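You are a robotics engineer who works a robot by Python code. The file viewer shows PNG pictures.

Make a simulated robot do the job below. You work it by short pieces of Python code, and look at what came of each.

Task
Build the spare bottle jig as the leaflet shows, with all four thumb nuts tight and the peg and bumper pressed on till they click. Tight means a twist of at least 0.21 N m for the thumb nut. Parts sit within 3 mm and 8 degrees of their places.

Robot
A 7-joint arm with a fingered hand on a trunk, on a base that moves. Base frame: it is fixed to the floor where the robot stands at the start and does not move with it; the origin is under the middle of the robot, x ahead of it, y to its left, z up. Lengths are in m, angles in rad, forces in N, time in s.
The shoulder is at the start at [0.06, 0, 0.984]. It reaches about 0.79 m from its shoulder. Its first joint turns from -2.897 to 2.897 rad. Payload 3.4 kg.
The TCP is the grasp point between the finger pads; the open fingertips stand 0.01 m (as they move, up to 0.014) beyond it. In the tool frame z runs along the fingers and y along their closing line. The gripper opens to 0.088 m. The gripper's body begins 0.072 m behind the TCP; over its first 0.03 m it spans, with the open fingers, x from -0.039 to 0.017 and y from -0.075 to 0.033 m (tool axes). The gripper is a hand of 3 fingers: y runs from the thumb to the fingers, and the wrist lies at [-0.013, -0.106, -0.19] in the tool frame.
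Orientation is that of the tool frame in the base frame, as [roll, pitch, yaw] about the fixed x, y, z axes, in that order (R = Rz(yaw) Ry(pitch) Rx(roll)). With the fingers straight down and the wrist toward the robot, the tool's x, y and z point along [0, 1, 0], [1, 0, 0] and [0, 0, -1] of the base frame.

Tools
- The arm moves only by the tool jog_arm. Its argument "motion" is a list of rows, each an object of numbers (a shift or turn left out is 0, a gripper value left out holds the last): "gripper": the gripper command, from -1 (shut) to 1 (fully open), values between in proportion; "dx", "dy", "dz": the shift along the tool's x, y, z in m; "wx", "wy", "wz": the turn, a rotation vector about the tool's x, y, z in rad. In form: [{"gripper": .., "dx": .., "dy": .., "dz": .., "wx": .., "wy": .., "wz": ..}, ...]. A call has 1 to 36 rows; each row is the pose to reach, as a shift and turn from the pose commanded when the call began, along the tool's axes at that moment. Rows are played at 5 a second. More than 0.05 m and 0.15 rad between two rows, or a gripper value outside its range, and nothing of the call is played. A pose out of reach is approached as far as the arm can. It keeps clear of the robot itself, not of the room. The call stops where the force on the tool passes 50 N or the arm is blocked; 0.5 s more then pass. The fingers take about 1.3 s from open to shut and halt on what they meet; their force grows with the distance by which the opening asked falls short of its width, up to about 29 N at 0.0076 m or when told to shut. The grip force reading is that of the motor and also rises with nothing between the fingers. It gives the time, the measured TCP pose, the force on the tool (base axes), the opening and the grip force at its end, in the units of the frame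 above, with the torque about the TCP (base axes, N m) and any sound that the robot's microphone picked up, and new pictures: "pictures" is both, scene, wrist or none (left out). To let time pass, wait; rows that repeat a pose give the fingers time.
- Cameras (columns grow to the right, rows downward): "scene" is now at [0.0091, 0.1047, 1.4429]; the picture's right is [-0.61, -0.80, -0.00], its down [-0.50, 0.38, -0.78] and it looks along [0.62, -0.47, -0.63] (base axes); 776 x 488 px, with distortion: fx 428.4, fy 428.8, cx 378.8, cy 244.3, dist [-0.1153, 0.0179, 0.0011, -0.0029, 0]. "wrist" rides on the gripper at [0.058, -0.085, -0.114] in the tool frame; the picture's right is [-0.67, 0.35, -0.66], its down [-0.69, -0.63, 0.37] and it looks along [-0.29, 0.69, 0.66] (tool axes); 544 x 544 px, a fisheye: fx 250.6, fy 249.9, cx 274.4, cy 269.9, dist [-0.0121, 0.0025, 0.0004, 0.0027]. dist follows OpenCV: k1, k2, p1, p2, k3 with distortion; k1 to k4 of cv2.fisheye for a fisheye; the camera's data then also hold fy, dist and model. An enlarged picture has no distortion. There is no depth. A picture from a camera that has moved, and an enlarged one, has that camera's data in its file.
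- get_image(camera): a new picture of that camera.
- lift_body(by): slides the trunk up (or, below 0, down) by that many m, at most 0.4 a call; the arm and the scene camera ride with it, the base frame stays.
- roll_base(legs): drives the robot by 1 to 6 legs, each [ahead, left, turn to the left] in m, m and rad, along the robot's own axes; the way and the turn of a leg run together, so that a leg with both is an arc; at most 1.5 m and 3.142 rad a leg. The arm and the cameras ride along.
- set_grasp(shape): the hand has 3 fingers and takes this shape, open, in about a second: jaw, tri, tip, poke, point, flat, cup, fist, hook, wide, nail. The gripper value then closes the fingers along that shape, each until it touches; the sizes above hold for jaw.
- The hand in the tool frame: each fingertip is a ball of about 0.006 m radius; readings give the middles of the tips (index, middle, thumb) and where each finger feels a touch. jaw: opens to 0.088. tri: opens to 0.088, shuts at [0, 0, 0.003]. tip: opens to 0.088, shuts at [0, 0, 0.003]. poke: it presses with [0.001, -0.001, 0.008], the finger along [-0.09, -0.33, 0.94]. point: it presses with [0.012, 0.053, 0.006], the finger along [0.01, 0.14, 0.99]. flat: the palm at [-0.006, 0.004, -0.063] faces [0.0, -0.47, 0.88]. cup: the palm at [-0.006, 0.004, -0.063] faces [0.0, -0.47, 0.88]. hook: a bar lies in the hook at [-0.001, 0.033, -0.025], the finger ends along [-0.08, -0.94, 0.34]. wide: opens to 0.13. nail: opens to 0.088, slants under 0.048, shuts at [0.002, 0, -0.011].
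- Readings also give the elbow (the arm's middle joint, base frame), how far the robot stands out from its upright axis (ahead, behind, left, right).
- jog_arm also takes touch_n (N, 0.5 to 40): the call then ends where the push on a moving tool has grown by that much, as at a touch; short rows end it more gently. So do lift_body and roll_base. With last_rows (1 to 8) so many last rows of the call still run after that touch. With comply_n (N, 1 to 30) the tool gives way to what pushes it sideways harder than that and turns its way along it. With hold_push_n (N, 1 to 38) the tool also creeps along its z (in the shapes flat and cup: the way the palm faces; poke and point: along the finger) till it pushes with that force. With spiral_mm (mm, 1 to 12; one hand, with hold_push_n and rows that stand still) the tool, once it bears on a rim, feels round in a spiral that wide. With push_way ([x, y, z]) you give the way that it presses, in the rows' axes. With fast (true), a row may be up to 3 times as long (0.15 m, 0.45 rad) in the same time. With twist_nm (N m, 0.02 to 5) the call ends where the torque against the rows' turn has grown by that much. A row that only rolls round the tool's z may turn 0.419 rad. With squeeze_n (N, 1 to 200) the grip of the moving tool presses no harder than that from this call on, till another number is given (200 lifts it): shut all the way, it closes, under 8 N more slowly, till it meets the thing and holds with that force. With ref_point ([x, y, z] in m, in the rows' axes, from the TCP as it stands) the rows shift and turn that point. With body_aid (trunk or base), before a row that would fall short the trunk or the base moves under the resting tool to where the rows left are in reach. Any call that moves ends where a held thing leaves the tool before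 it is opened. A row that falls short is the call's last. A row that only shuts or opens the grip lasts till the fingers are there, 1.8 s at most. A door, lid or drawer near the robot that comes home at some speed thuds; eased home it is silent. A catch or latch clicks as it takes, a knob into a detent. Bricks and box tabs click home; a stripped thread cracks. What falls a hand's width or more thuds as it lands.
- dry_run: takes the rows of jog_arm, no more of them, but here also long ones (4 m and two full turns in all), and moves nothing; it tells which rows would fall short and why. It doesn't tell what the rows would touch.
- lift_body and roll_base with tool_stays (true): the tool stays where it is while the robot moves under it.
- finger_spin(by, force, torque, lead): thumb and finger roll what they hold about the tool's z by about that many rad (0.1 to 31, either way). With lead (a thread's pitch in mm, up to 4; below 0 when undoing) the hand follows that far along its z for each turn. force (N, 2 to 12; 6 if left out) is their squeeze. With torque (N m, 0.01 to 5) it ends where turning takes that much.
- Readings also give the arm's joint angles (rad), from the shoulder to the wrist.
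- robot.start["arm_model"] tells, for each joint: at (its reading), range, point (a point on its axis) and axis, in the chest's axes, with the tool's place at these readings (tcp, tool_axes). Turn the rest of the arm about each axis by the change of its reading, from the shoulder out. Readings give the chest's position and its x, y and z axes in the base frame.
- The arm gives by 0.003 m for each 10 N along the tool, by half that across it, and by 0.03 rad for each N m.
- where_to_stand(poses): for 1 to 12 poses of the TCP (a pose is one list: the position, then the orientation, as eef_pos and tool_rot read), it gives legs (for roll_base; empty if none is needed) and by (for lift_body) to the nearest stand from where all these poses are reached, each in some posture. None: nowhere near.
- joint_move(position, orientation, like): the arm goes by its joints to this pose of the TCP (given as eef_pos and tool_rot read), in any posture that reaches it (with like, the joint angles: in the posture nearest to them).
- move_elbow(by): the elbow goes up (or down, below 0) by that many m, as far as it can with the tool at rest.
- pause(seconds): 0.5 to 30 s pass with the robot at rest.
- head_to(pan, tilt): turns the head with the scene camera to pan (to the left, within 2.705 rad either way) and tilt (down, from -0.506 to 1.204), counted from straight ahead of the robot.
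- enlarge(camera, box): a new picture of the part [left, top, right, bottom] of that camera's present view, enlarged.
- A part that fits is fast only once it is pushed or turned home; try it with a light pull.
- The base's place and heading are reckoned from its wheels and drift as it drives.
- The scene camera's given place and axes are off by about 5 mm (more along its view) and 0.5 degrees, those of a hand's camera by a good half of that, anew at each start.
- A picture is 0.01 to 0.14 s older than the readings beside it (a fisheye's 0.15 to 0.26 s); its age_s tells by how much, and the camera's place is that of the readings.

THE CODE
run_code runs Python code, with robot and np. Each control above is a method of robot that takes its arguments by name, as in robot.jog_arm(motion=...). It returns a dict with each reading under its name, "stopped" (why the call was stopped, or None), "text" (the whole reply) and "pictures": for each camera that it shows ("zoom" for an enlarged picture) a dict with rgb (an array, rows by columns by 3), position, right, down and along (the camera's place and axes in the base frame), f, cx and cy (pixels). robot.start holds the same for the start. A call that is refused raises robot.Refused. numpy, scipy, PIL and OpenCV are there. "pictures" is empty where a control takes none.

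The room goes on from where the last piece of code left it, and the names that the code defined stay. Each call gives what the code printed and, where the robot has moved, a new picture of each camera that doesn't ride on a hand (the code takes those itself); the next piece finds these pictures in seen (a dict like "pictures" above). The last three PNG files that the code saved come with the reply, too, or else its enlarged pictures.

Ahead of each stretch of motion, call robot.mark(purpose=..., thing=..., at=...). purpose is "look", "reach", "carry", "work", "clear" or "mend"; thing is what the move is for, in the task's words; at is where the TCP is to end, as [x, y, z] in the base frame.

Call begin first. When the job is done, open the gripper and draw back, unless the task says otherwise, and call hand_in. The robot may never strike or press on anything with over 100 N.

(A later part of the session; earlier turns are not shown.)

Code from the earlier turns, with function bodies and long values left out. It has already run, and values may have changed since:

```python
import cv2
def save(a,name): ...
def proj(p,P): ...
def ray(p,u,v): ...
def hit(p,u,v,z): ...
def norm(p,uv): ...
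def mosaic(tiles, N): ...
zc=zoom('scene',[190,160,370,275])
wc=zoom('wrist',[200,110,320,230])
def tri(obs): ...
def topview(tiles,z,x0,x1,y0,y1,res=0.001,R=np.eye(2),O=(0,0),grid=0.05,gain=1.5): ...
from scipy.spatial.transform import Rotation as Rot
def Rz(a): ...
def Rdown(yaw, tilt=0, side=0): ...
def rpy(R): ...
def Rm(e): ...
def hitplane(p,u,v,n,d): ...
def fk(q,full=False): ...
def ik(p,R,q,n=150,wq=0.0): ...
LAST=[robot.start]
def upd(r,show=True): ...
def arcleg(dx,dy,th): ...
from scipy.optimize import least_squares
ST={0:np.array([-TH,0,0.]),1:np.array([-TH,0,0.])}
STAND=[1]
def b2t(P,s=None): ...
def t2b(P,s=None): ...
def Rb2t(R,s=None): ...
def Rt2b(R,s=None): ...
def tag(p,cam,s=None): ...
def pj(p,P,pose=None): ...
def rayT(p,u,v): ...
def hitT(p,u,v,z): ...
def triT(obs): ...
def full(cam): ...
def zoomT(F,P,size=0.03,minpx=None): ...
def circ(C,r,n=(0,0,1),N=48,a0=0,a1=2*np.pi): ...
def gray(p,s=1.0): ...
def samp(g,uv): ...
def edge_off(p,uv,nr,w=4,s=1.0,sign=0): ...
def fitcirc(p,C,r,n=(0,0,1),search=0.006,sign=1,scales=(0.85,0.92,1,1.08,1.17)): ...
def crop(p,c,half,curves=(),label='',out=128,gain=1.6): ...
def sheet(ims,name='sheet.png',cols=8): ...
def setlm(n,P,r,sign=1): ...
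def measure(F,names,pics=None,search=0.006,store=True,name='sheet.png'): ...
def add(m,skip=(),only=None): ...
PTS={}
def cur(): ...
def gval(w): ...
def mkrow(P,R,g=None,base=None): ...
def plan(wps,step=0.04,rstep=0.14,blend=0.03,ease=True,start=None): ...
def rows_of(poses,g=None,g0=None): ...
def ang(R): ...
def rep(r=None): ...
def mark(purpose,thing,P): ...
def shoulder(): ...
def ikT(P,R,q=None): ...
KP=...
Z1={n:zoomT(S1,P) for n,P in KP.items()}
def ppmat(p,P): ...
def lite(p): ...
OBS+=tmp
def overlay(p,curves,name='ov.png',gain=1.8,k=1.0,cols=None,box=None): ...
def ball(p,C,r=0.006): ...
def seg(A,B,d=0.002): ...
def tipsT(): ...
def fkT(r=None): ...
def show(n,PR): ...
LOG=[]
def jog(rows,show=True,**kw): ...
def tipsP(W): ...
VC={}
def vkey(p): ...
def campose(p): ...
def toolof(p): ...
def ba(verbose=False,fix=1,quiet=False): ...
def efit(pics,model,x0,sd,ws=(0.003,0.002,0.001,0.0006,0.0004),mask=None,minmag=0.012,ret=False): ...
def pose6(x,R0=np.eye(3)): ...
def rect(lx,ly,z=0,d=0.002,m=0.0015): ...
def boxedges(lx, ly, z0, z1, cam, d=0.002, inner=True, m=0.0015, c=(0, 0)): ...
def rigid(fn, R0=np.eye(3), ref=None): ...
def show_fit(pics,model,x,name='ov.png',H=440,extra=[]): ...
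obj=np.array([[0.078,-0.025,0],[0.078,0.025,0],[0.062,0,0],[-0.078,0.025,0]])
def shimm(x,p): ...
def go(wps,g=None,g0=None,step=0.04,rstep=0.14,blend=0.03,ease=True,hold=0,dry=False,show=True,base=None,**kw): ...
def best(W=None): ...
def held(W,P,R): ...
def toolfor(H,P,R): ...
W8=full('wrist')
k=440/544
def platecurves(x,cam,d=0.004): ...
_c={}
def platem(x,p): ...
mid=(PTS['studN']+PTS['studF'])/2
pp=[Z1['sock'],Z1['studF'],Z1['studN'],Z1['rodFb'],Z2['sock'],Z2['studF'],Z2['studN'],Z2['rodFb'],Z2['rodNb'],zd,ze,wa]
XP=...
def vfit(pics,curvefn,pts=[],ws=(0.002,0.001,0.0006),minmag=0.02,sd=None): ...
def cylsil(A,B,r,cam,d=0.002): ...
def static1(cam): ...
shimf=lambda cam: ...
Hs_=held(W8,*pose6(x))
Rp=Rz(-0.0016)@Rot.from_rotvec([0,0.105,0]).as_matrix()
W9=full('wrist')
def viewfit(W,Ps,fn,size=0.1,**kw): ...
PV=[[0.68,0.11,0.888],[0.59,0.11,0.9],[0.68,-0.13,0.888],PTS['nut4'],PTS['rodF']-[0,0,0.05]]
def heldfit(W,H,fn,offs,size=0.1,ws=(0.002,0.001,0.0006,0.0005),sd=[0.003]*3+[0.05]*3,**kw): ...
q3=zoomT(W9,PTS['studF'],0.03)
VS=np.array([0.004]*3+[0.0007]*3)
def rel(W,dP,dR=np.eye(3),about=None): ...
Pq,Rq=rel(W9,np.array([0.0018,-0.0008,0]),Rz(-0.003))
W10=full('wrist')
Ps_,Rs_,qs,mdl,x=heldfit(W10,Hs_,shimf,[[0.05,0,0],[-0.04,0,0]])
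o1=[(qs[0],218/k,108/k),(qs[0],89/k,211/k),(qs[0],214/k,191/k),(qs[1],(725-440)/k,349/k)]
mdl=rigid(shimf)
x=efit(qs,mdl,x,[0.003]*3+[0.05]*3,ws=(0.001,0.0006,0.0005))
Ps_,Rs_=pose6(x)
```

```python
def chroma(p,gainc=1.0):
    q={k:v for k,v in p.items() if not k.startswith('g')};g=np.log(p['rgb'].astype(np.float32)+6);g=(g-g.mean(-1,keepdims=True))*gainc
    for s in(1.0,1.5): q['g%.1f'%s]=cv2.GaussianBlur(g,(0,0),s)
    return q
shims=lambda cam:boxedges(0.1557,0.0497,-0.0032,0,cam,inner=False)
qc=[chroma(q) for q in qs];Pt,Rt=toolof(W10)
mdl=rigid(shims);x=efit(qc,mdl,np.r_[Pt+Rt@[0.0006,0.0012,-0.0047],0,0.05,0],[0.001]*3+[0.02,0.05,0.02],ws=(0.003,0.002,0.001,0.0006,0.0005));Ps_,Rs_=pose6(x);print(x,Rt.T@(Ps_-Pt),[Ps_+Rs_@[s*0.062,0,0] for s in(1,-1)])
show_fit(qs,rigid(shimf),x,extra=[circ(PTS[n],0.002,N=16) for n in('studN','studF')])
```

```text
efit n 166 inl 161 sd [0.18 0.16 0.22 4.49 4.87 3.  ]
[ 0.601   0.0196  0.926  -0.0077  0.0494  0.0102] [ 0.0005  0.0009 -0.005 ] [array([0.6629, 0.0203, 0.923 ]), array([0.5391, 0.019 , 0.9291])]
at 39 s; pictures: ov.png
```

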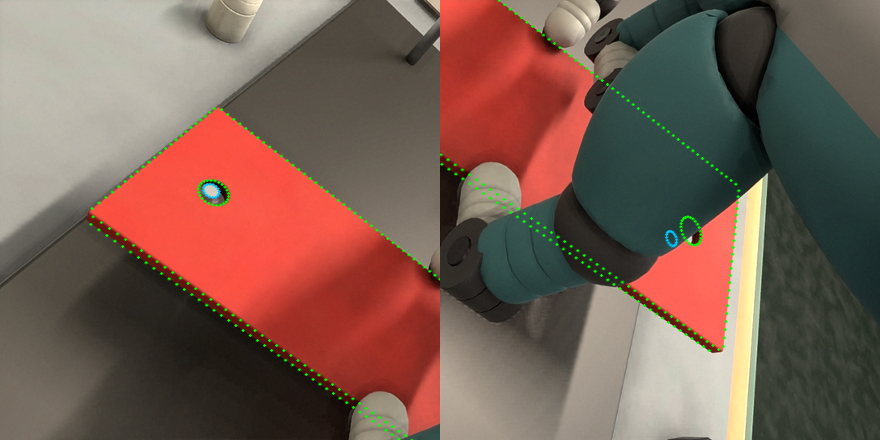

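```python
Hs_=held(W10,Ps_,Rs_)
Pq,Rq=rel(W10,np.array([0.0008,0.0004,0]),Rz(-0.007))
go([(Pq,Rq),(Pq-[0,0,0.012],Rq)],step=0.002,blend=0.0005,base=toolof(W10),ease=False,touch_n=5)
W11=full('wrist');Pt,Rt=toolof(W11)
qs=[zoomT(W11,PTS['studF']-[0.01,0,0.005],0.09),zoomT(W11,PTS['studN']+[0.02,0,-0.005],0.1)]
save(np.concatenate([overlay(q,[circ(PTS[n],0.002,N=16) for n in('studN','studF')],None,k=0.8) for q in qs],1),'ov.png')
```

```text
t41 stop: None P [0.6035 0.0233 0.9076] yaw -1.583 lean [ 0.116 -0.03 ] F [-1.7  0.9  0.8] M [-0.   -0.03  0.02] w 0.0455 gf 8.4 q [0.01, 0.07, -0.21, 2.11, -0.84, 0.9, 1.92]
    touch: [[-0.003, 0.0271, -0.0047], -, [-0.0023, -0.0232, -0.0055]] | joints allow a turn about the tool's z of: [2.443, -0.873]
at 41 s; pictures: scene, ov.png
```

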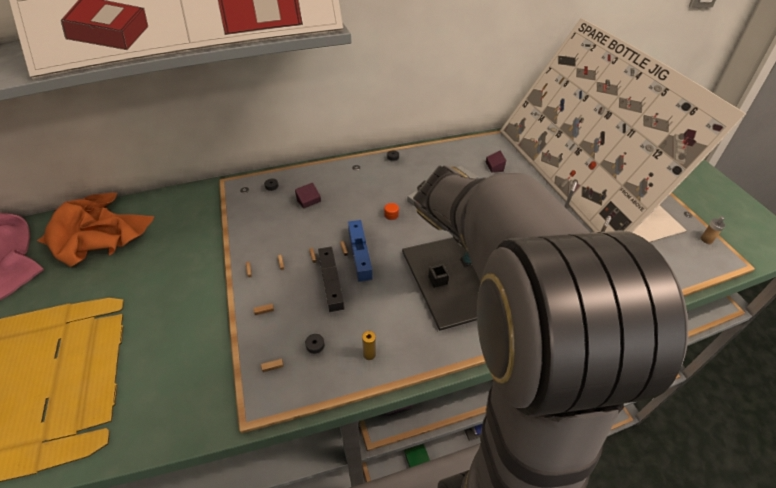

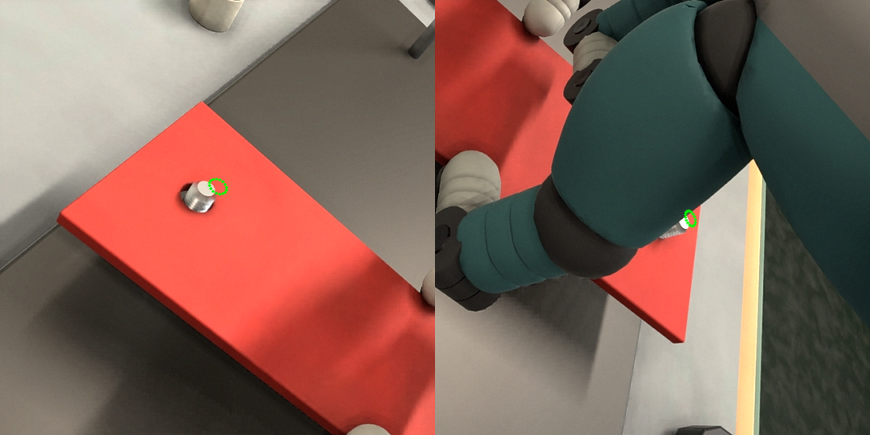

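```python
P,R=cur()
go([(P+[-0.0008,0.0002,-0.002],R),(P+[-0.0008,0.0002,-0.0215],R)],step=0.004,blend=0.0005,ease=False,touch_n=4)
mark('clear','red shim',cur()[0]+[0,0,0.05])
P,R=cur()
r=jog([mkrow(P+[0,0,0.0015],R,gval(0.05)),mkrow(P+[0,0,0.004],R,gval(0.056)),mkrow(P+[0,0,0.012],R,gval(0.058)),mkrow(P+[0,0,0.035],R),mkrow(P+[0,0,0.06],R)])
W12=full('wrist');save(cv2.resize(W12['rgb'],None,fx=1.2,fy=1.2,interpolation=cv2.INTER_CUBIC),'w.png')
```

```text
t42 stop: stopped in row 3: the force on the tool changed by as much as was asked; the commanded pose now lies on the row's line, as far along as the tool got P [0.6016 0.0226 0.9042] yaw -1.582 lean [ 0.114 -0.029] F [ 0.2  1.7 -0.6] M [-0.   -0.03  0.09] w 0.0433 gf 8.2 q [0.01, 0.07, -0.22, 2.12, -0.84, 0.88, 1.94]
    touch: [[-0.0019, 0.0259, -0.0045], -, [-0.0012, -0.024, -0.0055]] | joints allow a turn about the tool's z of: [2.443, -0.873] | stopped in row 3: the force on the tool changed by as much as was asked; the commanded pose now lies on the row's line, as far along as the tool got
t43 stop: None P [0.6027 0.0207 0.9666] yaw -1.584 lean [ 0.116 -0.028] F [ 0.4  0.9 -0.4] M [-0.   -0.03 -0.01] w 0.0577 gf 0.0 q [0.01, -0.02, -0.21, 2.0, -0.76, 1.04, 1.77]
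    joints allow a turn about the tool's z of: [2.094, -4.538]
at 43 s; pictures: scene, w.png
```

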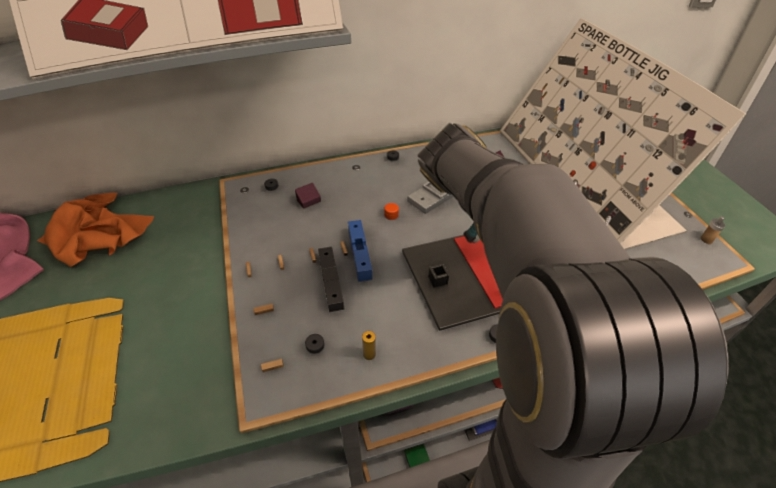

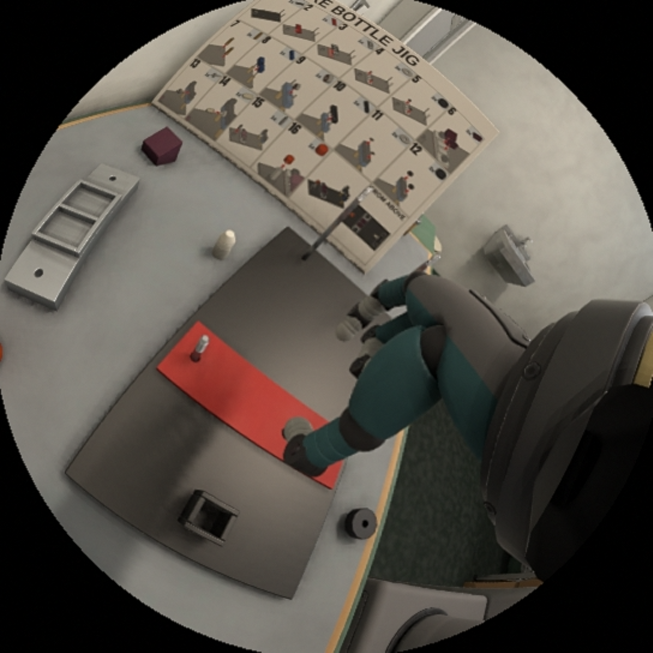

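```python
m12=measure(W12,['crL','crR','nut4','studF'],search=0.005)
pv,cs=viewfit(W12,PV,static1,ws=(0.003,0.002,0.001,0.0006))
qs=[zoomT(W12,[0.65,0.02,0.89],0.1),zoomT(W12,[0.56,0.02,0.89],0.1)]
x=efit([chroma(q) for q in qs],rigid(shims),np.r_[mid[:2],0.8918,0,0,0],[0.002]*3+[0.03]*3);print(x)
show_fit(qs,rigid(shimf),x)
qcr=[zoomT(W12,[0.825,0.0,0.89],0.15)]
save(np.concatenate([overlay(qcr[0],[],None,gain=1.3)[:487],overlay(Z1['crad'],[],None,gain=1.5)],1),'s1.png')
```

```text
efit n 459 inl 326 sd [0.56 0.92 0.65 0.24 0.17 0.06]
  view corr [-2.8 -5.3  5.1  0.6  0.   1.7] was [0. 0. 0. 0. 0. 0.]
  efit n 205 inl 203 sd [0.12 0.12 0.29 5.15 5.99 2.47]
[ 0.6015  0.0217  0.8942  0.0008 -0.0053 -0.0006]
at 43 s; pictures: sheet.png, ov.png, s1.png
```

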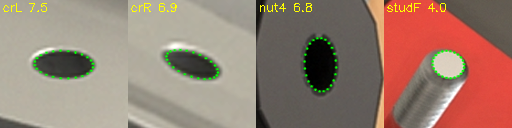

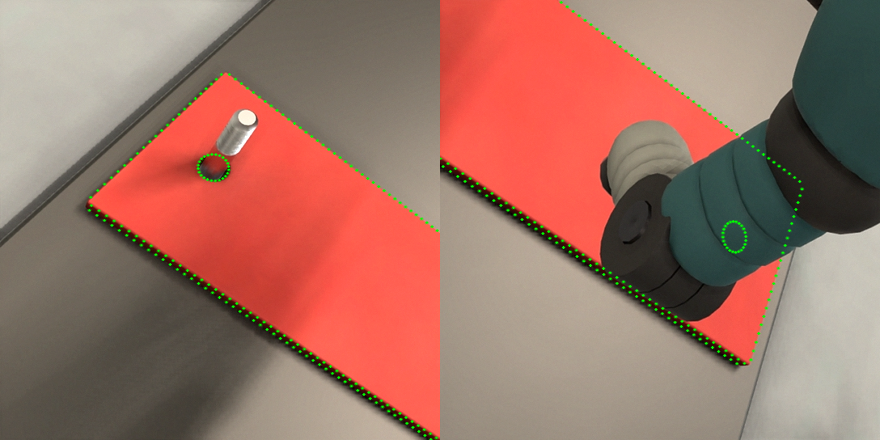

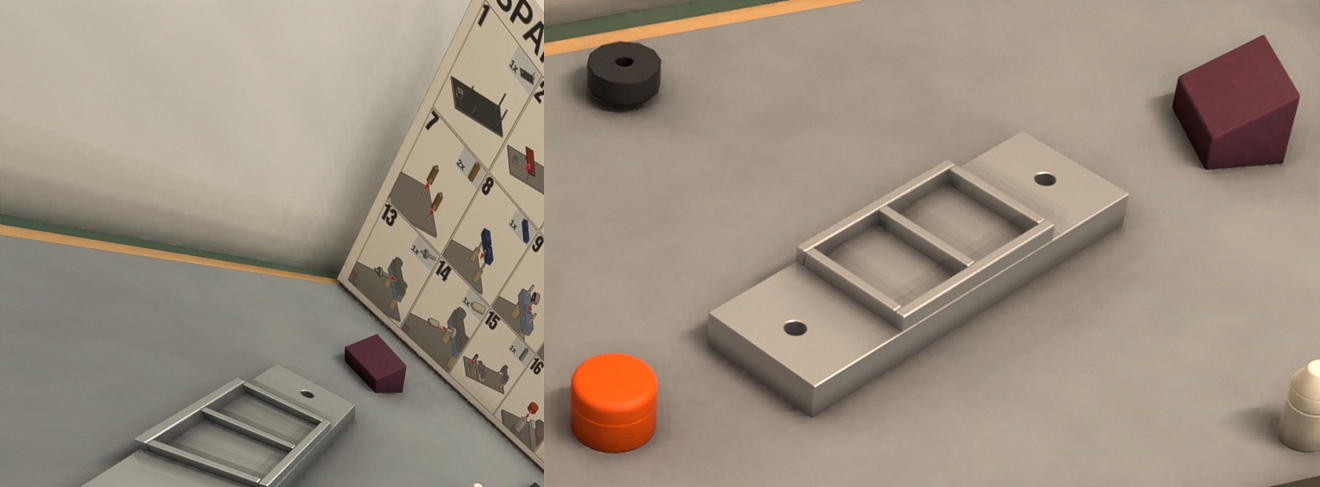

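```python
add(m12);OBS[-4]['s']=OBS[-3]['s']=2;OBS[69]['s']=OBS[70]['s']=2
ba(['studN','studF','crL','crR','rodN','rodF'])
def refit_plate():
    global XP,mid
    mid=(PTS['studN']+PTS['studF'])/2;x0=XP.copy();x0[:2]=mid[:2];_c.clear()
    XP=efit(pp,platem,x0,[0.002,0.0001,0.002,0.01,0.003,0.003,0.003,0.003,0.002,0.002],ws=(0.0015,0.001,0.0006),minmag=0.02);print(XP,mid)
refit_plate()
cc=(PTS['crL']+PTS['crR'])/2;d=PTS['crR']-PTS['crL'];ya=np.arctan2(d[1],d[0])
def cradc(cam,L=0.156,Wd=0.046,t=0.012,rl=0.074,rw=0.046,rh=0.005):
    cs=[]
    for e in boxedges(0.156,0.046,-0.012,0,cam):
        e=e*[L/0.156,Wd/0.046,t/0.012]
        if np.abs(e[:,2]).max()<1e-6 and np.ptp(e[:,0])>0.1: cs+=[e[:18],e[-18:]]
        else: cs.append(e)
    for e in rect(0.074,0.046,0): cs.append(e*[rl/0.074,rw/0.046,1]+[0,0,rh])
    return cs+[circ([s*0.062,0,0],0.00375,N=24) for s in(1,-1)]
def cradm(x,p):
    P,R=pose6(x,Rz(ya));cam=Rz(ya).T@(campose(p)[1]-cc)
    return [c@R.T+P for c in cradc(cam,*x[6:])]
xc=efit([Z1['crad'],zc,qcr[0],wc],cradm,np.r_[cc,0,0,0,0.156,0.046,0.012,0.074,0.046,0.005],[0.001]*3+[0.001,0.001,0.01]+[0.003]*6,ws=(0.002,0.0015,0.001,0.0006));print(xc,ya)
show_fit([Z1['crad'],qcr[0]],cradm,xc)
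for yw in (np.pi/2,-np.pi/2):
    q=LAST[0]['joint angles']
    for t in np.linspace(0,1,8): q,e=ikT([0.602,0.02,0.90],Rdown(-1.58+t*(yw+1.58)),q)
    print(yw,q.round(2),e)
```

```text
rms 0.1 n 76 worst [(51, 'studFb', 's', 0.3), (45, 'rodN', 's', 0.3), (72, 'crL', 'w', 0.2)] Vrms [1.2 1.8 3.2 0.4 0.3 0.9]
scene [-0.0031  0.0008  0.0024  0.0068  0.0017  0.0097] wrist [ 0.0001 -0.0013 -0.0028 -0.0008 -0.0001 -0.0081] sd [0.0019 0.0019 0.0019 0.0006 0.0006 0.0007] {0: array([ 0.2432,  0.0027, -0.0015])}
studN [0.54   0.0206 0.9225] [0.6 0.6 0.8]
studF [0.6641 0.0204 0.9225] [0.6 0.6 0.8]
crL [0.7968 0.0603 0.8925] [0.8 0.7 0.7]
crR [ 0.8469 -0.0531  0.8925] [0.8 0.7 0.7]
rodN [ 0.5568 -0.1496  0.9994] [0.9 1.6 1.1]
rodF [ 0.6468 -0.1499  0.9994] [1.2 1.7 1.1]
  efit n 788 inl 720 sd [0.09 0.1  0.1  0.38 0.21 0.12 0.11 0.11 0.07 0.15]
[ 0.6021  0.0205  0.8884  0.0003  0.1681  0.319  -0.0397  0.0881  0.0246  0.0252] [0.602  0.0205 0.9225]
  efit n 1460 inl 1006 sd [0.06 0.03 0.06 0.66 0.85 0.6  0.09 0.07 0.06 0.12 0.1  0.05]
[ 0.8221  0.0036  0.8922 -0.0003 -0.0013 -0.0012  0.1556  0.0497  0.0111  0.0716  0.0452  0.0048] -1.1551605268562923
1.5707963267948966 [ 0.22  0.65 -0.66  1.43  0.79  1.73 -2.54] 4.752168093635215e-06
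-1.5707963267948966 [ 0.02  0.15 -0.22  2.02 -0.75  0.96  1.78] 3.0127378920719506e-06
at 43 s; pictures: ov.png
```

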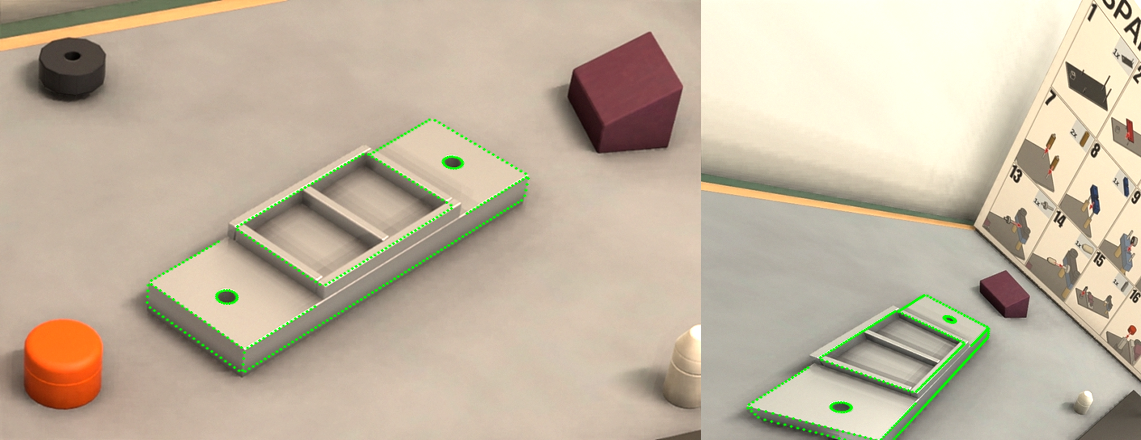

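```python
ZT=0.8796
yc=ya+np.pi/2
mark('reach','grey cradle plate',[cc[0],cc[1],ZT+0.013])
r=upd(robot.set_grasp(shape='jaw'),False)
go([([0.75,0.01,0.965],Rdown(-0.15)),([cc[0],cc[1],0.925],Rdown(yc))],g=gval(0.07),base=best(W12),hold=1)
W13=full('wrist')
m13=measure(W13,['crL','nut2','nut1','blueF','blueN','blkF'],search=0.006)
save(cv2.resize(W13['rgb'],None,fx=1.1,fy=1.1,interpolation=cv2.INTER_CUBIC),'w.png')
```

```text
t49 stop: None P [0.8191 0.0032 0.9289] yaw 0.416 lean [0.003 0.007] F [0.9 0.  0. ] M [ 0.01  0.01 -0.02] w 0.0699 gf 0.0 q [0.59, 0.92, 0.23, 0.75, 0.36, 1.08, -1.0]
    joints allow a turn about the tool's z of: [1.92, -0.175]
at 49 s; pictures: scene, sheet.png, w.png
```

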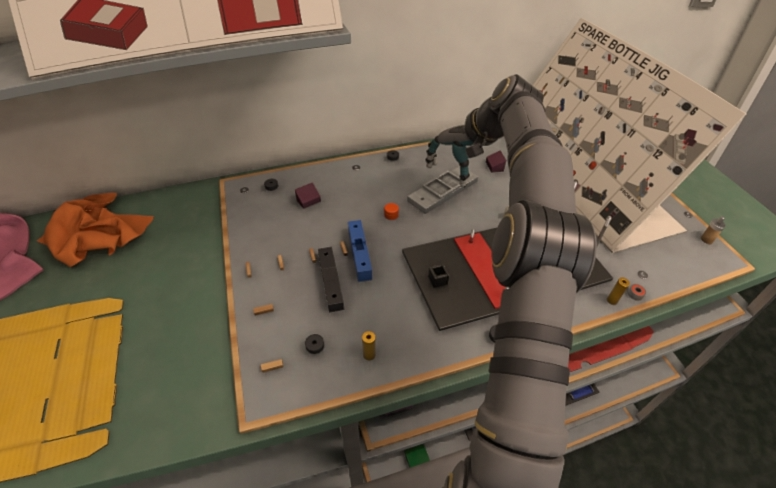

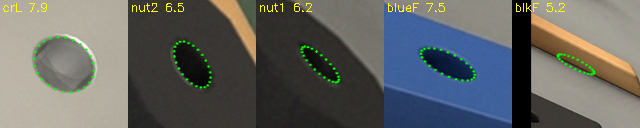

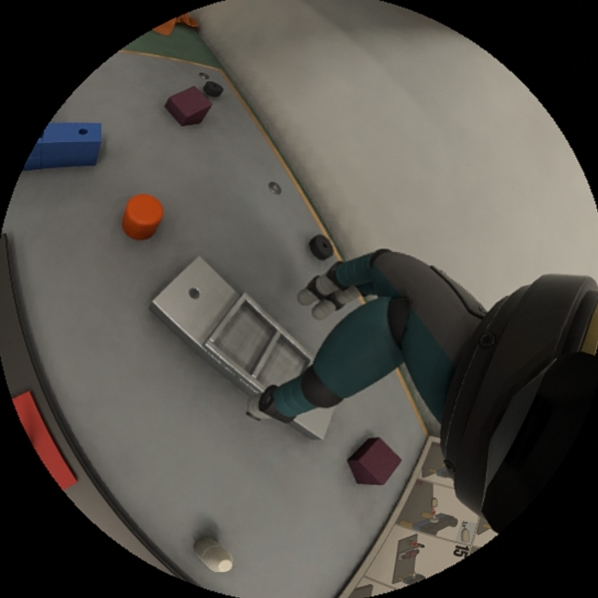

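```python
add(m13,('blkF',));ba(['crL','nut2'],quiet=True);refit_plate()
KP['wedge2']=hitT(W13,374/1.1,461/1.1,0.895);KP['wedge1']=hitT(W13,188/1.1,105/1.1,0.895);KP['bump']=hitT(W13,143/1.1,216/1.1,0.89);KP['peg']=hitT(W13,213/1.1,555/1.1,0.893);KP['wash2']=hitT(W13,275/1.1,188/1.1,0.881)
Z13={n:zoomT(W13,KP[n],0.06) for n in('wedge1','wedge2','bump','peg','wash2')};Z13['nut2']=m13['nut2']['pic']
cc=(PTS['crL']+PTS['crR'])/2
qa=zoomT(W13,cc+Rz(ya)@[-0.035,0,0],0.11);qb=zoomT(W13,cc+Rz(ya)@[0.03,0,0],0.11)
xc=efit([Z1['crad'],zc,qcr[0],qa],cradm,np.r_[cc,0,0,0,0.156,0.05,0.012,0.075,0.05,0.0075],[0.001]*3+[0.001,0.001,0.01]+[0.002]*6,ws=(0.0015,0.001,0.0006));print(xc,toolof(W13)[0])
show_fit([Z1['crad'],qa],cradm,xc,H=480)
sheet([overlay(Z13[n],[],None,k=0.5,gain=1.6) for n in Z13],'s1.png',6)
```

```text
rms 0.1 n 80 worst [(51, 'studFb', 's', 0.3), (72, 'crL', 'w', 0.3), (45, 'rodN', 's', 0.3)] Vrms [1.3 1.5 3.1 0.5 0.2 0.9]
crL [0.7961 0.06   0.8924] [0.7 0.5 0.7]
nut2 [0.959  0.0653 0.8925] [0.9 0.7 0.6]
  efit n 787 inl 720 sd [0.09 0.1  0.1  0.38 0.21 0.12 0.11 0.11 0.07 0.15]
[ 0.6016  0.0203  0.8883 -0.0007  0.1681  0.3189 -0.0396  0.088   0.0246  0.0253] [0.6016 0.0203 0.9224]
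  efit n 1344 inl 1086 sd [0.06 0.04 0.07 0.68 0.85 0.57 0.12 0.07 0.07 0.11 0.07 0.05]
[ 0.8213  0.0032  0.8922  0.0005  0.0002 -0.0008  0.1559  0.0498  0.0136  0.0748  0.0497  0.0069] [0.8178 0.0037 0.9284]
at 49 s; pictures: ov.png, s1.png
```

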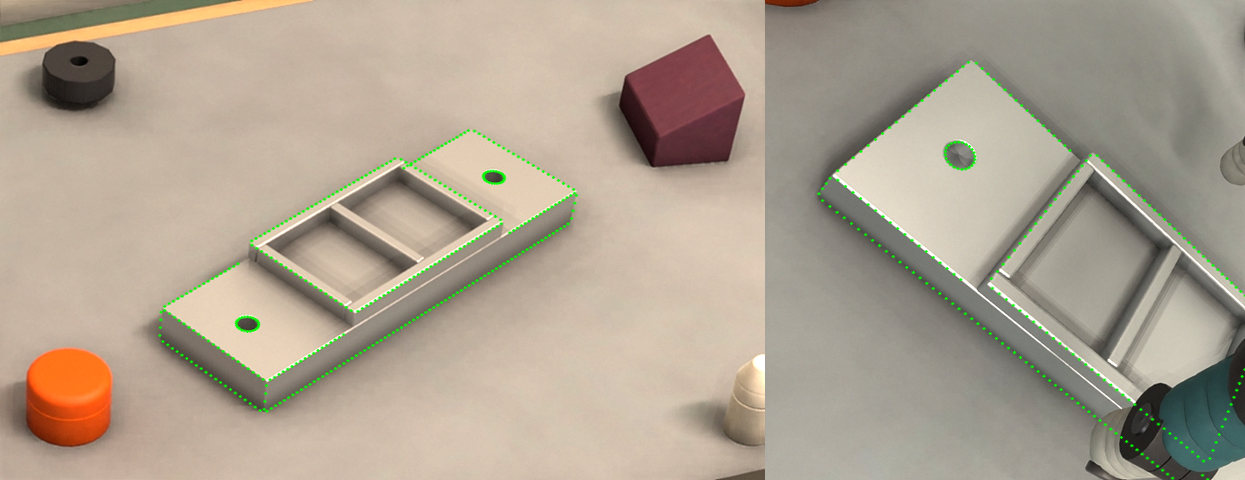

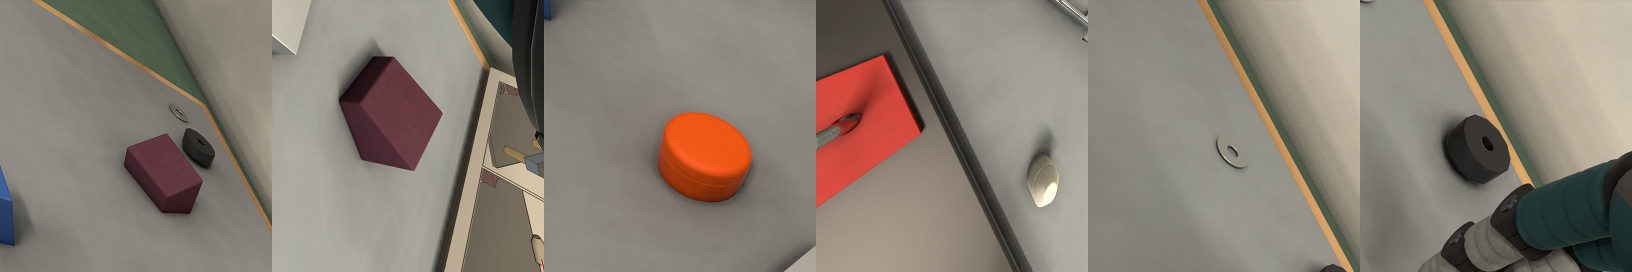

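```python
CD=dict(L=0.1559,Wd=0.0498,t=0.013,rl=0.0748,rw=0.0497,rh=0.0069)
cradf=lambda cam:cradc(cam,**CD)
Pg=np.r_[xc[:2],ZT+0.012];Rg=Rdown(yc+xc[5])
go([(Pg+[0,0,0.012],Rg),(Pg,Rg)],step=0.015,blend=0.005,base=toolof(W13))
r=jog([dict(gripper=-1.0)]*2,squeeze_n=18);print(r['fingertips'])
```

```text
t50 stop: None P [0.8236 0.0033 0.8891] yaw 0.416 lean [0.001 0.   ] F [0.8 0.8 0.2] M [ 0.01 -0.02 -0.01] w 0.0699 gf 0.0 q [0.59, 0.96, 0.23, 0.81, 0.36, 0.99, -1.05]
    joints allow a turn about the tool's z of: [1.92, -0.175]
t52 stop: None P [0.8236 0.0031 0.8892] yaw 0.416 lean [ 0.001 -0.002] F [-0.2 -0.3  0. ] M [-0.    0.06  0.01] w 0.0425 gf 18.3 q [0.59, 0.96, 0.23, 0.81, 0.36, 0.99, -1.05]
    mean force: [0.11, -0.03, -0.02] | touch: [[0.0048, 0.0234, 0.0031], [-0.0092, 0.0237, 0.0027], [0.0002, -0.0254, 0.0031]] | joints allow a turn about the tool's z of: [1.92, -0.175]
[[0.0052, 0.0271, 0.0031], [-0.0092, 0.028, 0.0029], [0.0003, -0.0297, 0.003]]
at 52 s; pictures: scene
```

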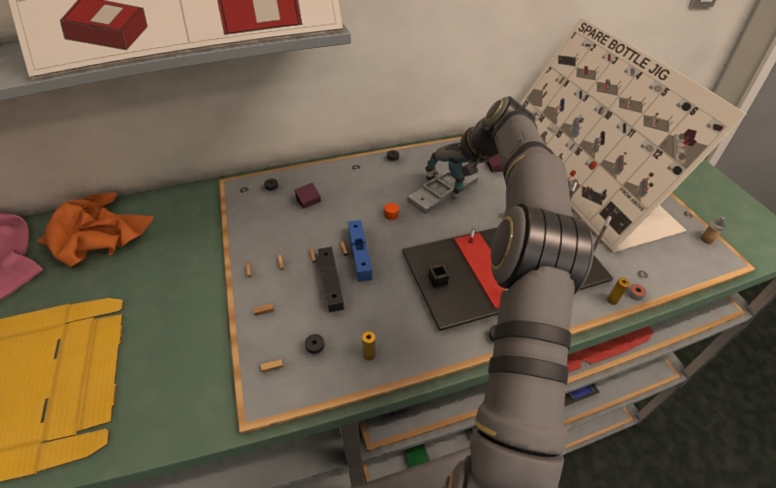

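```python
CMD=[best()]
def fuse(PR,K):
    P,R=CMD[0];CMD[0]=(P+K*(PR[0]-P),Rot.from_rotvec(K*Rot.from_matrix(PR[1]@R.T).as_rotvec()).as_matrix()@R)
def jog(rows,show=True,**kw):
    P,R=CMD[0];r=upd(robot.jog_arm(motion=rows,**kw),False);LOG.append((rows,kw,{k:v for k,v in r.items() if k!='pictures'}))
    l=rows[-1];d=np.array([l.get(k,0) for k in('dx','dy','dz')]);w=np.array([l.get(k,0) for k in('wx','wy','wz')])
    if r['stopped'] or any(k in kw for k in('hold_push_n','comply_n','ref_point','body_aid')) or 'short' in r['text']:
        CMD[0]=best();e=np.zeros(3)
    else:
        CMD[0]=(P+R@d,R@Rot.from_rotvec(w).as_matrix());b=best();e=b[0]-CMD[0][0]
        if np.linalg.norm(d)+np.linalg.norm(w)>1e-3: fuse(b,0.15 if np.linalg.norm(d)>0.08 else 0.3)
    r['err']=e
    if show: rep(r)
    return r
_rep=rep
def rep(r=None):
    r=r or LAST[0];P,R=cur();y,l=ang(R);Z=Rz(ST[STAND[0]][0])
    s='t%.0f'%r['time_s']+(' STOP: '+r['stopped'][:90] if r['stopped'] else '')
    print(s,'P',P,'yaw %.3f'%y,'lean',l.round(3),'err',(r.get('err',np.zeros(3))*1000).round(1),'F',(Z@r['wrist_force']).round(1),'M',(Z@r['wrist_torque']).round(2),'w',r['grip_width'],'gf',r['gripper_force'],'q',np.round(r['joint angles'],2).tolist())
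    known=('time_s','eef_pos','tool_rot','wrist_','grip_width','gripper_force','shape','fingertips','joint angles','elbow','trunk travel','robot x','stands out','chest','head pan','pictures','at ','stopped in')
    ex=[l for l in r['text'].split('\n') if not l.startswith(known)]
    if ex: print('   ',' | '.join(ex).replace("joints allow a turn about the tool's z of",'roll'))
def go(wps,g=None,g0=None,step=0.04,rstep=0.14,blend=0.03,ease=True,hold=0,dry=False,show=True,**kw):
    poses=plan(wps,step,rstep,blend,ease,start=CMD[0]);poses+=[poses[-1]]*hold
    if dry:
        q=LAST[0]['joint angles'];worst=0
        for P,R in poses: q,e=ikT(P,R,q);worst=max(worst,e)
        print('ik err %.4f'%worst,q.round(2),len(poses),'rows');return
    base=CMD[0]
    while poses:
        k=0
        while k<min(36,len(poses)) and np.linalg.norm(Rot.from_matrix(base[1].T@poses[k][1]).as_rotvec())<3.0:k+=1
        rows=[mkrow(P,R,base=base) for P,R in poses[:k]]
        if g is not None:
            for r in rows[0 if g0 is None else min(len(rows)-1,int(g0*len(rows))):]: r['gripper']=float(g)
        r=jog(rows,show=False,**kw);base=poses[k-1];poses=poses[k:]
        if r['stopped']:break
    if show: rep(r)
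    return r
def shape(s):
    r=upd(robot.set_grasp(shape=s),False);return r
P,R=CMD[0]
Hc=(R.T@(np.r_[xc[:2],0.8926]-P),R.T@Rz(ya+xc[5]));print(Hc[0])
Pq,Rq=toolfor(Hc,[mid[0],mid[1],0.9224+0.007+0.013],Rz(XP[3]));print(Pq,ang(Rq))
mark('carry','grey cradle plate',[Pq[0],Pq[1],0.902])
wps=[(P+[-0.003,0,0.045],R),([0.70,0.01,0.952],Rdown(1.05)),(Pq,Rq)]
go(wps,step=0.035,hold=1)
W14=full('wrist');save(cv2.resize(W14['rgb'],None,fx=1.2,fy=1.2,interpolation=cv2.INTER_CUBIC),'w.png')
```

```text
[ 0.0009 -0.0022 -0.0032]
[0.6025 0.0225 0.9392] (np.float64(1.5714341739624382), array([ 0.0014, -0.0003]))
t55 P [0.6045 0.0222 0.941 ] yaw 1.571 lean [ 0.    -0.005] err [ 1.8 -0.2  2.2] F [ 0.6  0.1 -3. ] M [0.02 0.   0.03] w 0.0423 gf 18.4 q [1.0, 0.55, 0.47, 1.37, 0.3, 1.62, -2.15]
    touch: [[0.0052, 0.0235, 0.0033], [-0.0088, 0.0239, 0.0029], [0.0, -0.0264, 0.003]] | roll: [2.094, -1.047]
at 55 s; pictures: scene, w.png
```

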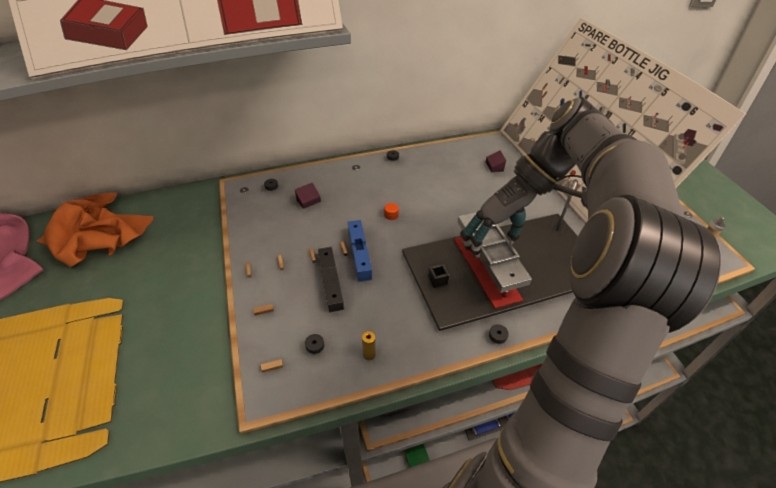

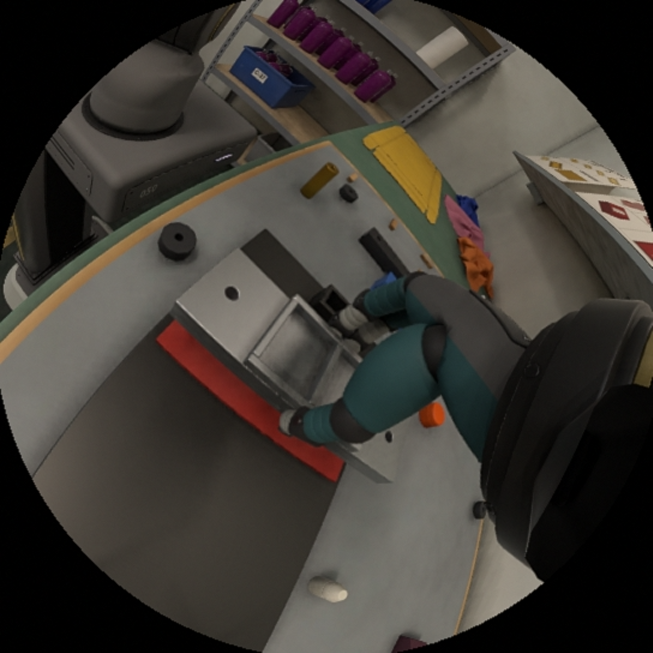

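```python
S14=full('scene')
ms,i1=measure(S14,['nut4','blueN','blueF','blkN','spL','nut2','nut1','nut3'],search=0.004,name=None)
mw,i2=measure(W14,['nut4','spL','nut3','nut2'],search=0.005,name=None)
sheet(i1+i2,cols=12)
add(ms);add(mw)
for o in OBS[-3:]:o['s']=2
ba();refit_plate()
def static2(cam):
    cs=platecurves(XP,cam)+[circ(PTS['nut4'],0.0033,N=24)]
    return cs
pv,cs=viewfit(W14,[[0.53,-0.03,0.888],[0.68,-0.06,0.888],[0.53,0.12,0.888],PTS['nut4']],static2)
Pt,Rt=toolof(W14);P=Pt+Rt@Hc[0];R=Rt@Hc[1]
qs=[zoomT(W14,P+R@[-0.04,0,0],0.1),zoomT(W14,P+R@[0.05,0,0],0.08),zoomT(S14,P,0.15)]
mdl=rigid(cradf,R);x=efit(qs,mdl,np.r_[P,0,0,0],[0.003]*3+[0.03]*3,ws=(0.003,0.002,0.001,0.0006));P,R=pose6(x,R);print(P,Rot.from_matrix(R).as_rotvec(),Rt.T@(P-Pt))
show_fit(qs,mdl,x,extra=[circ(PTS[n],0.002,N=16) for n in('studN','studF')],H=400)
```

```text
rms 0.1 n 92 worst [(51, 'studFb', 's', 0.3), (72, 'crL', 'w', 0.3), (45, 'rodN', 's', 0.2)] Vrms [1.3 1.8 3.3 0.5 0.3 0.8]
scene [-0.0039  0.0008  0.003   0.007   0.0013  0.0103] wrist [-0.0009 -0.0016 -0.0018 -0.0003 -0.0002 -0.0076] sd [0.0017 0.0016 0.0016 0.0005 0.0005 0.0006] {0: array([ 0.2435,  0.0027, -0.0014])}
  efit n 789 inl 725 sd [0.09 0.1  0.1  0.38 0.21 0.12 0.11 0.11 0.07 0.15]
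[ 0.6021  0.0203  0.8882 -0.0005  0.1681  0.3189 -0.0397  0.088   0.0246  0.0253] [0.6019 0.0203 0.9225]
  efit n 127 inl 114 sd [1.14 2.05 1.45 0.47 0.41 0.32]
  view corr [ 0.2  3.   3.7  0.6 -0.   0.1] was [-2.1  1.8  5.1  0.3 -0.7 -0.5]
  efit n 671 inl 572 sd [0.05 0.03 0.04 1.93 0.66 0.53]
[0.601  0.0205 0.9444] [-0.0017 -0.0124 -0.0043] [ 0.0009 -0.0013 -0.0024]
at 55 s; pictures: sheet.png, ov.png
```

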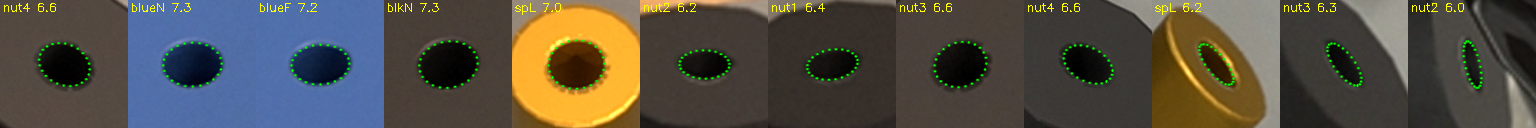

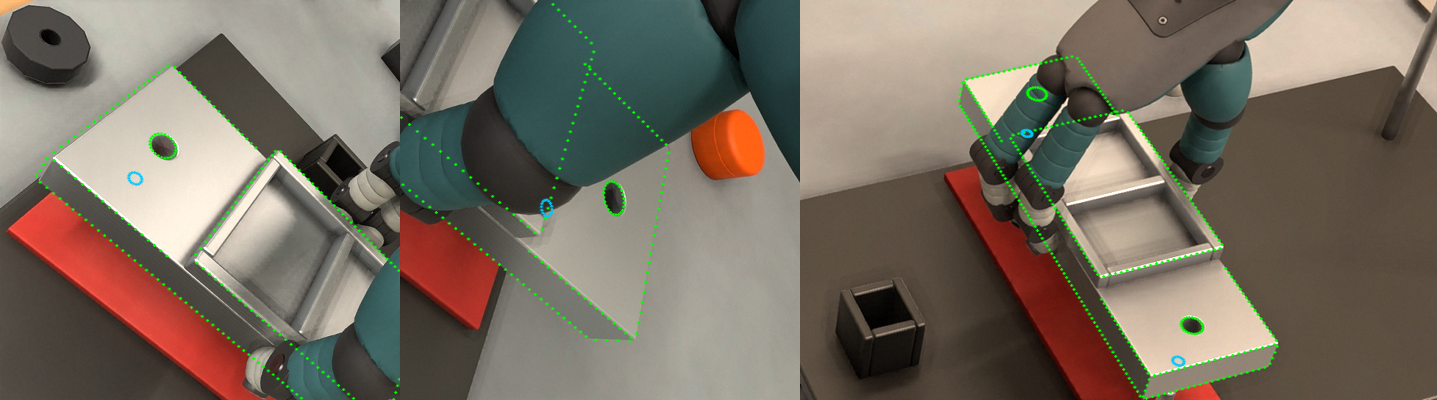

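```python
Hc=held(W14,P,R);print(toolof(W14)[0]-CMD[0][0]);fuse(toolof(W14),0.7)
Rp=Rz(np.arctan2(*(PTS['studF']-PTS['studN'])[[1,0]]))
Pq,Rq=toolfor(Hc,[mid[0],mid[1],0.9224+0.013+0.002],Rp)
go([(Pq,Rq)],step=0.005)
go([(Pq-[0,0,0.016],Rq)],step=0.003,ease=False,touch_n=6)
```

```text
[-0.0008 -0.0007  0.0024]
t56 P [0.6021 0.0237 0.9349] yaw 1.569 lean [-0.01  -0.003] err [-0.1  1.7 -0.3] F [-0.1 -0.5 -3.3] M [-0.03 -0.02  0.01] w 0.0423 gf 18.2 q [0.99, 0.56, 0.46, 1.38, 0.3, 1.61, -2.15]
    touch: [[0.0044, 0.024, 0.0032], [-0.0094, 0.0237, 0.0023], [0.0003, -0.0256, 0.0032]] | roll: [1.92, -1.222]
t57 P [0.6017 0.0228 0.9168] yaw 1.569 lean [-0.01  -0.003] err [-0.4  1.3 -1.7] F [-0.3 -0.5 -1.4] M [ 0.   -0.06 -0.01] w 0.0423 gf 17.9 q [0.99, 0.58, 0.46, 1.41, 0.29, 1.57, -2.17]
    touch: [[0.005, 0.0239, 0.003], [-0.0089, 0.0239, 0.0034], [0.0002, -0.0264, 0.0028]] | roll: [1.92, -1.222]
at 57 s; pictures: scene
```

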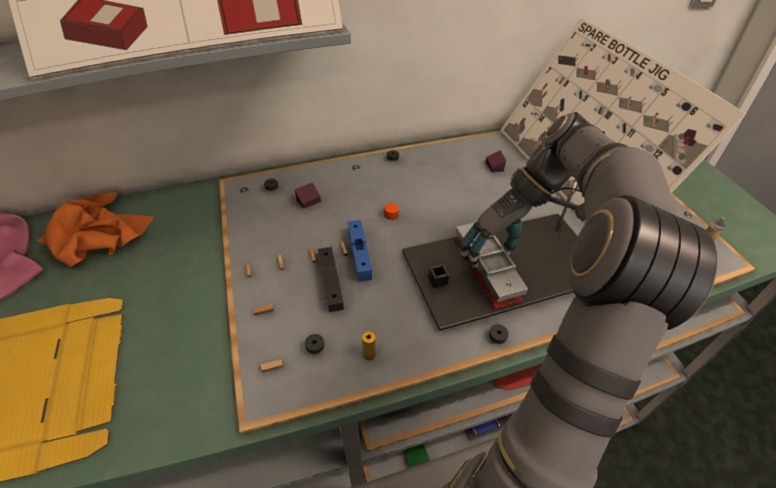

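```python
P,R=CMD[0]
r=go([(P-[0,0.0003,0.021],R)],step=0.004,ease=False,touch_n=7)
```

```text
t58 STOP: stopped in row 3: the force on the tool changed by as much as was asked; the commanded pos P [0.6016 0.0229 0.9166] yaw 1.569 lean [-0.01  -0.003] err [0. 0. 0.] F [ 0.8 -0.1  0.2] M [-0.03  0.02 -0.02] w 0.0423 gf 18.8 q [0.99, 0.58, 0.46, 1.41, 0.29, 1.57, -2.17]
    touch: [[0.0048, 0.0244, 0.0032], [-0.0095, 0.025, 0.0035], [0.0, -0.0264, 0.0031]] | roll: [1.92, -1.222]
at 58 s; pictures: scene
```

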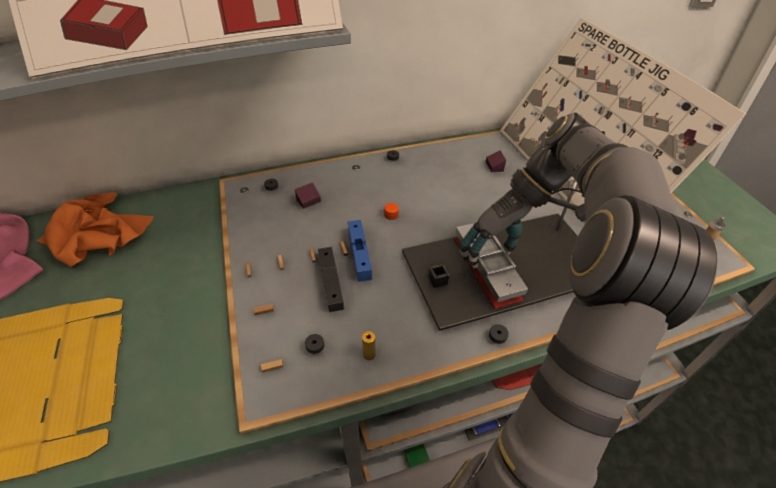

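```python
S15=full('scene');W15=full('wrist')
ms=measure(S15,['nut4','blueN','blkN','spL','nut2'],search=0.004,name=None)[0];add(ms)
pv,cs=viewfit(W15,[[0.53,-0.03,0.888],[0.68,-0.06,0.888],[0.53,0.12,0.888],PTS['nut4']],static2);v_=VC[vkey(W15)].copy()
def vpts(m):
    # pose of one view from point observations only
    os_=list(m.values());key=vkey(os_[0]['pic'])
    def f(v):
        VC[key]=v;return np.concatenate([(pj(o['pic'],PTS[o['n']])-o['uv'])/ppmat(o['pic'],PTS[o['n']])/0.0003 for o in os_]+[v/VS])
    s=least_squares(f,np.zeros(6),x_scale=0.001,loss='soft_l1',f_scale=2);e=f(s.x)[:-6]*0.3;print('  view',(s.x*1000).round(1),'res',np.abs(e).max().round(2))
vpts(ms)
Pt,Rt=toolof(W15);P=Pt+Rt@Hc[0];R=Rt@Hc[1]
qs=[zoomT(W15,P+R@[-0.05,0,0],0.08),zoomT(W15,P+R@[0.05,0,0],0.08),zoomT(S15,P,0.15)]
mdl=rigid(cradf,R);x=efit(qs,mdl,np.r_[P,0,0,0],[0.003]*3+[0.05]*3,ws=(0.003,0.002,0.001,0.0006));P,R=pose6(x,R);print(P,Rot.from_matrix(R).as_rotvec(),Rt.T@(P-Pt))
show_fit(qs,mdl,x,extra=[circ(PTS[n],0.002,N=16) for n in('studN','studF')],H=400)
```

```text
efit n 170 inl 135 sd [0.9  1.63 1.01 0.33 0.28 0.22]
  view corr [ 1.4  2.  -1.7  0.1  1.  -0.5] was [0. 0. 0. 0. 0. 0.]
  view [-0.5 -0.2 -0.   0.1 -0.   0.2] res 0.05
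  efit n 636 inl 559 sd [0.04 0.03 0.04 2.05 0.72 0.55]
[0.6012 0.0204 0.92  ] [ 0.0025  0.0011 -0.0027] [ 0.0001 -0.0008 -0.0018]
at 58 s; pictures: ov.png
```

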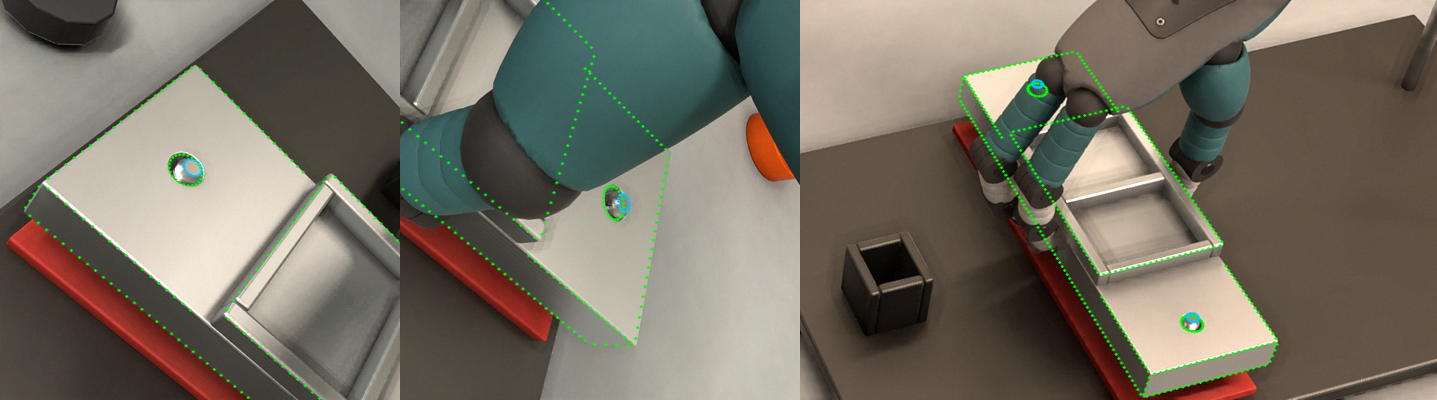

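```python
P,R=CMD[0]
R2=Rz(0.001)@R
go([(P+[0.0008,-0.0003,0.0012],R2),(P+[0.0008,-0.0003,-0.019],R2)],step=0.002,blend=0.0003,ease=False,touch_n=7)
```

```text
t61 STOP: stopped in row 11: the force on the tool changed by as much as was asked; the commanded po P [0.6023 0.0237 0.9036] yaw 1.569 lean [-0.01  -0.003] err [0. 0. 0.] F [-1.5  0.6 -1.3] M [-0.01 -0.    0.02] w 0.0418 gf 18.0 q [0.99, 0.6, 0.45, 1.43, 0.28, 1.53, -2.18]
    touch: [[0.0039, 0.0237, 0.0027], [-0.0089, 0.0244, 0.0031], [-0.0003, -0.0259, 0.0014]] | roll: [1.92, -1.396]
at 61 s; pictures: scene
```

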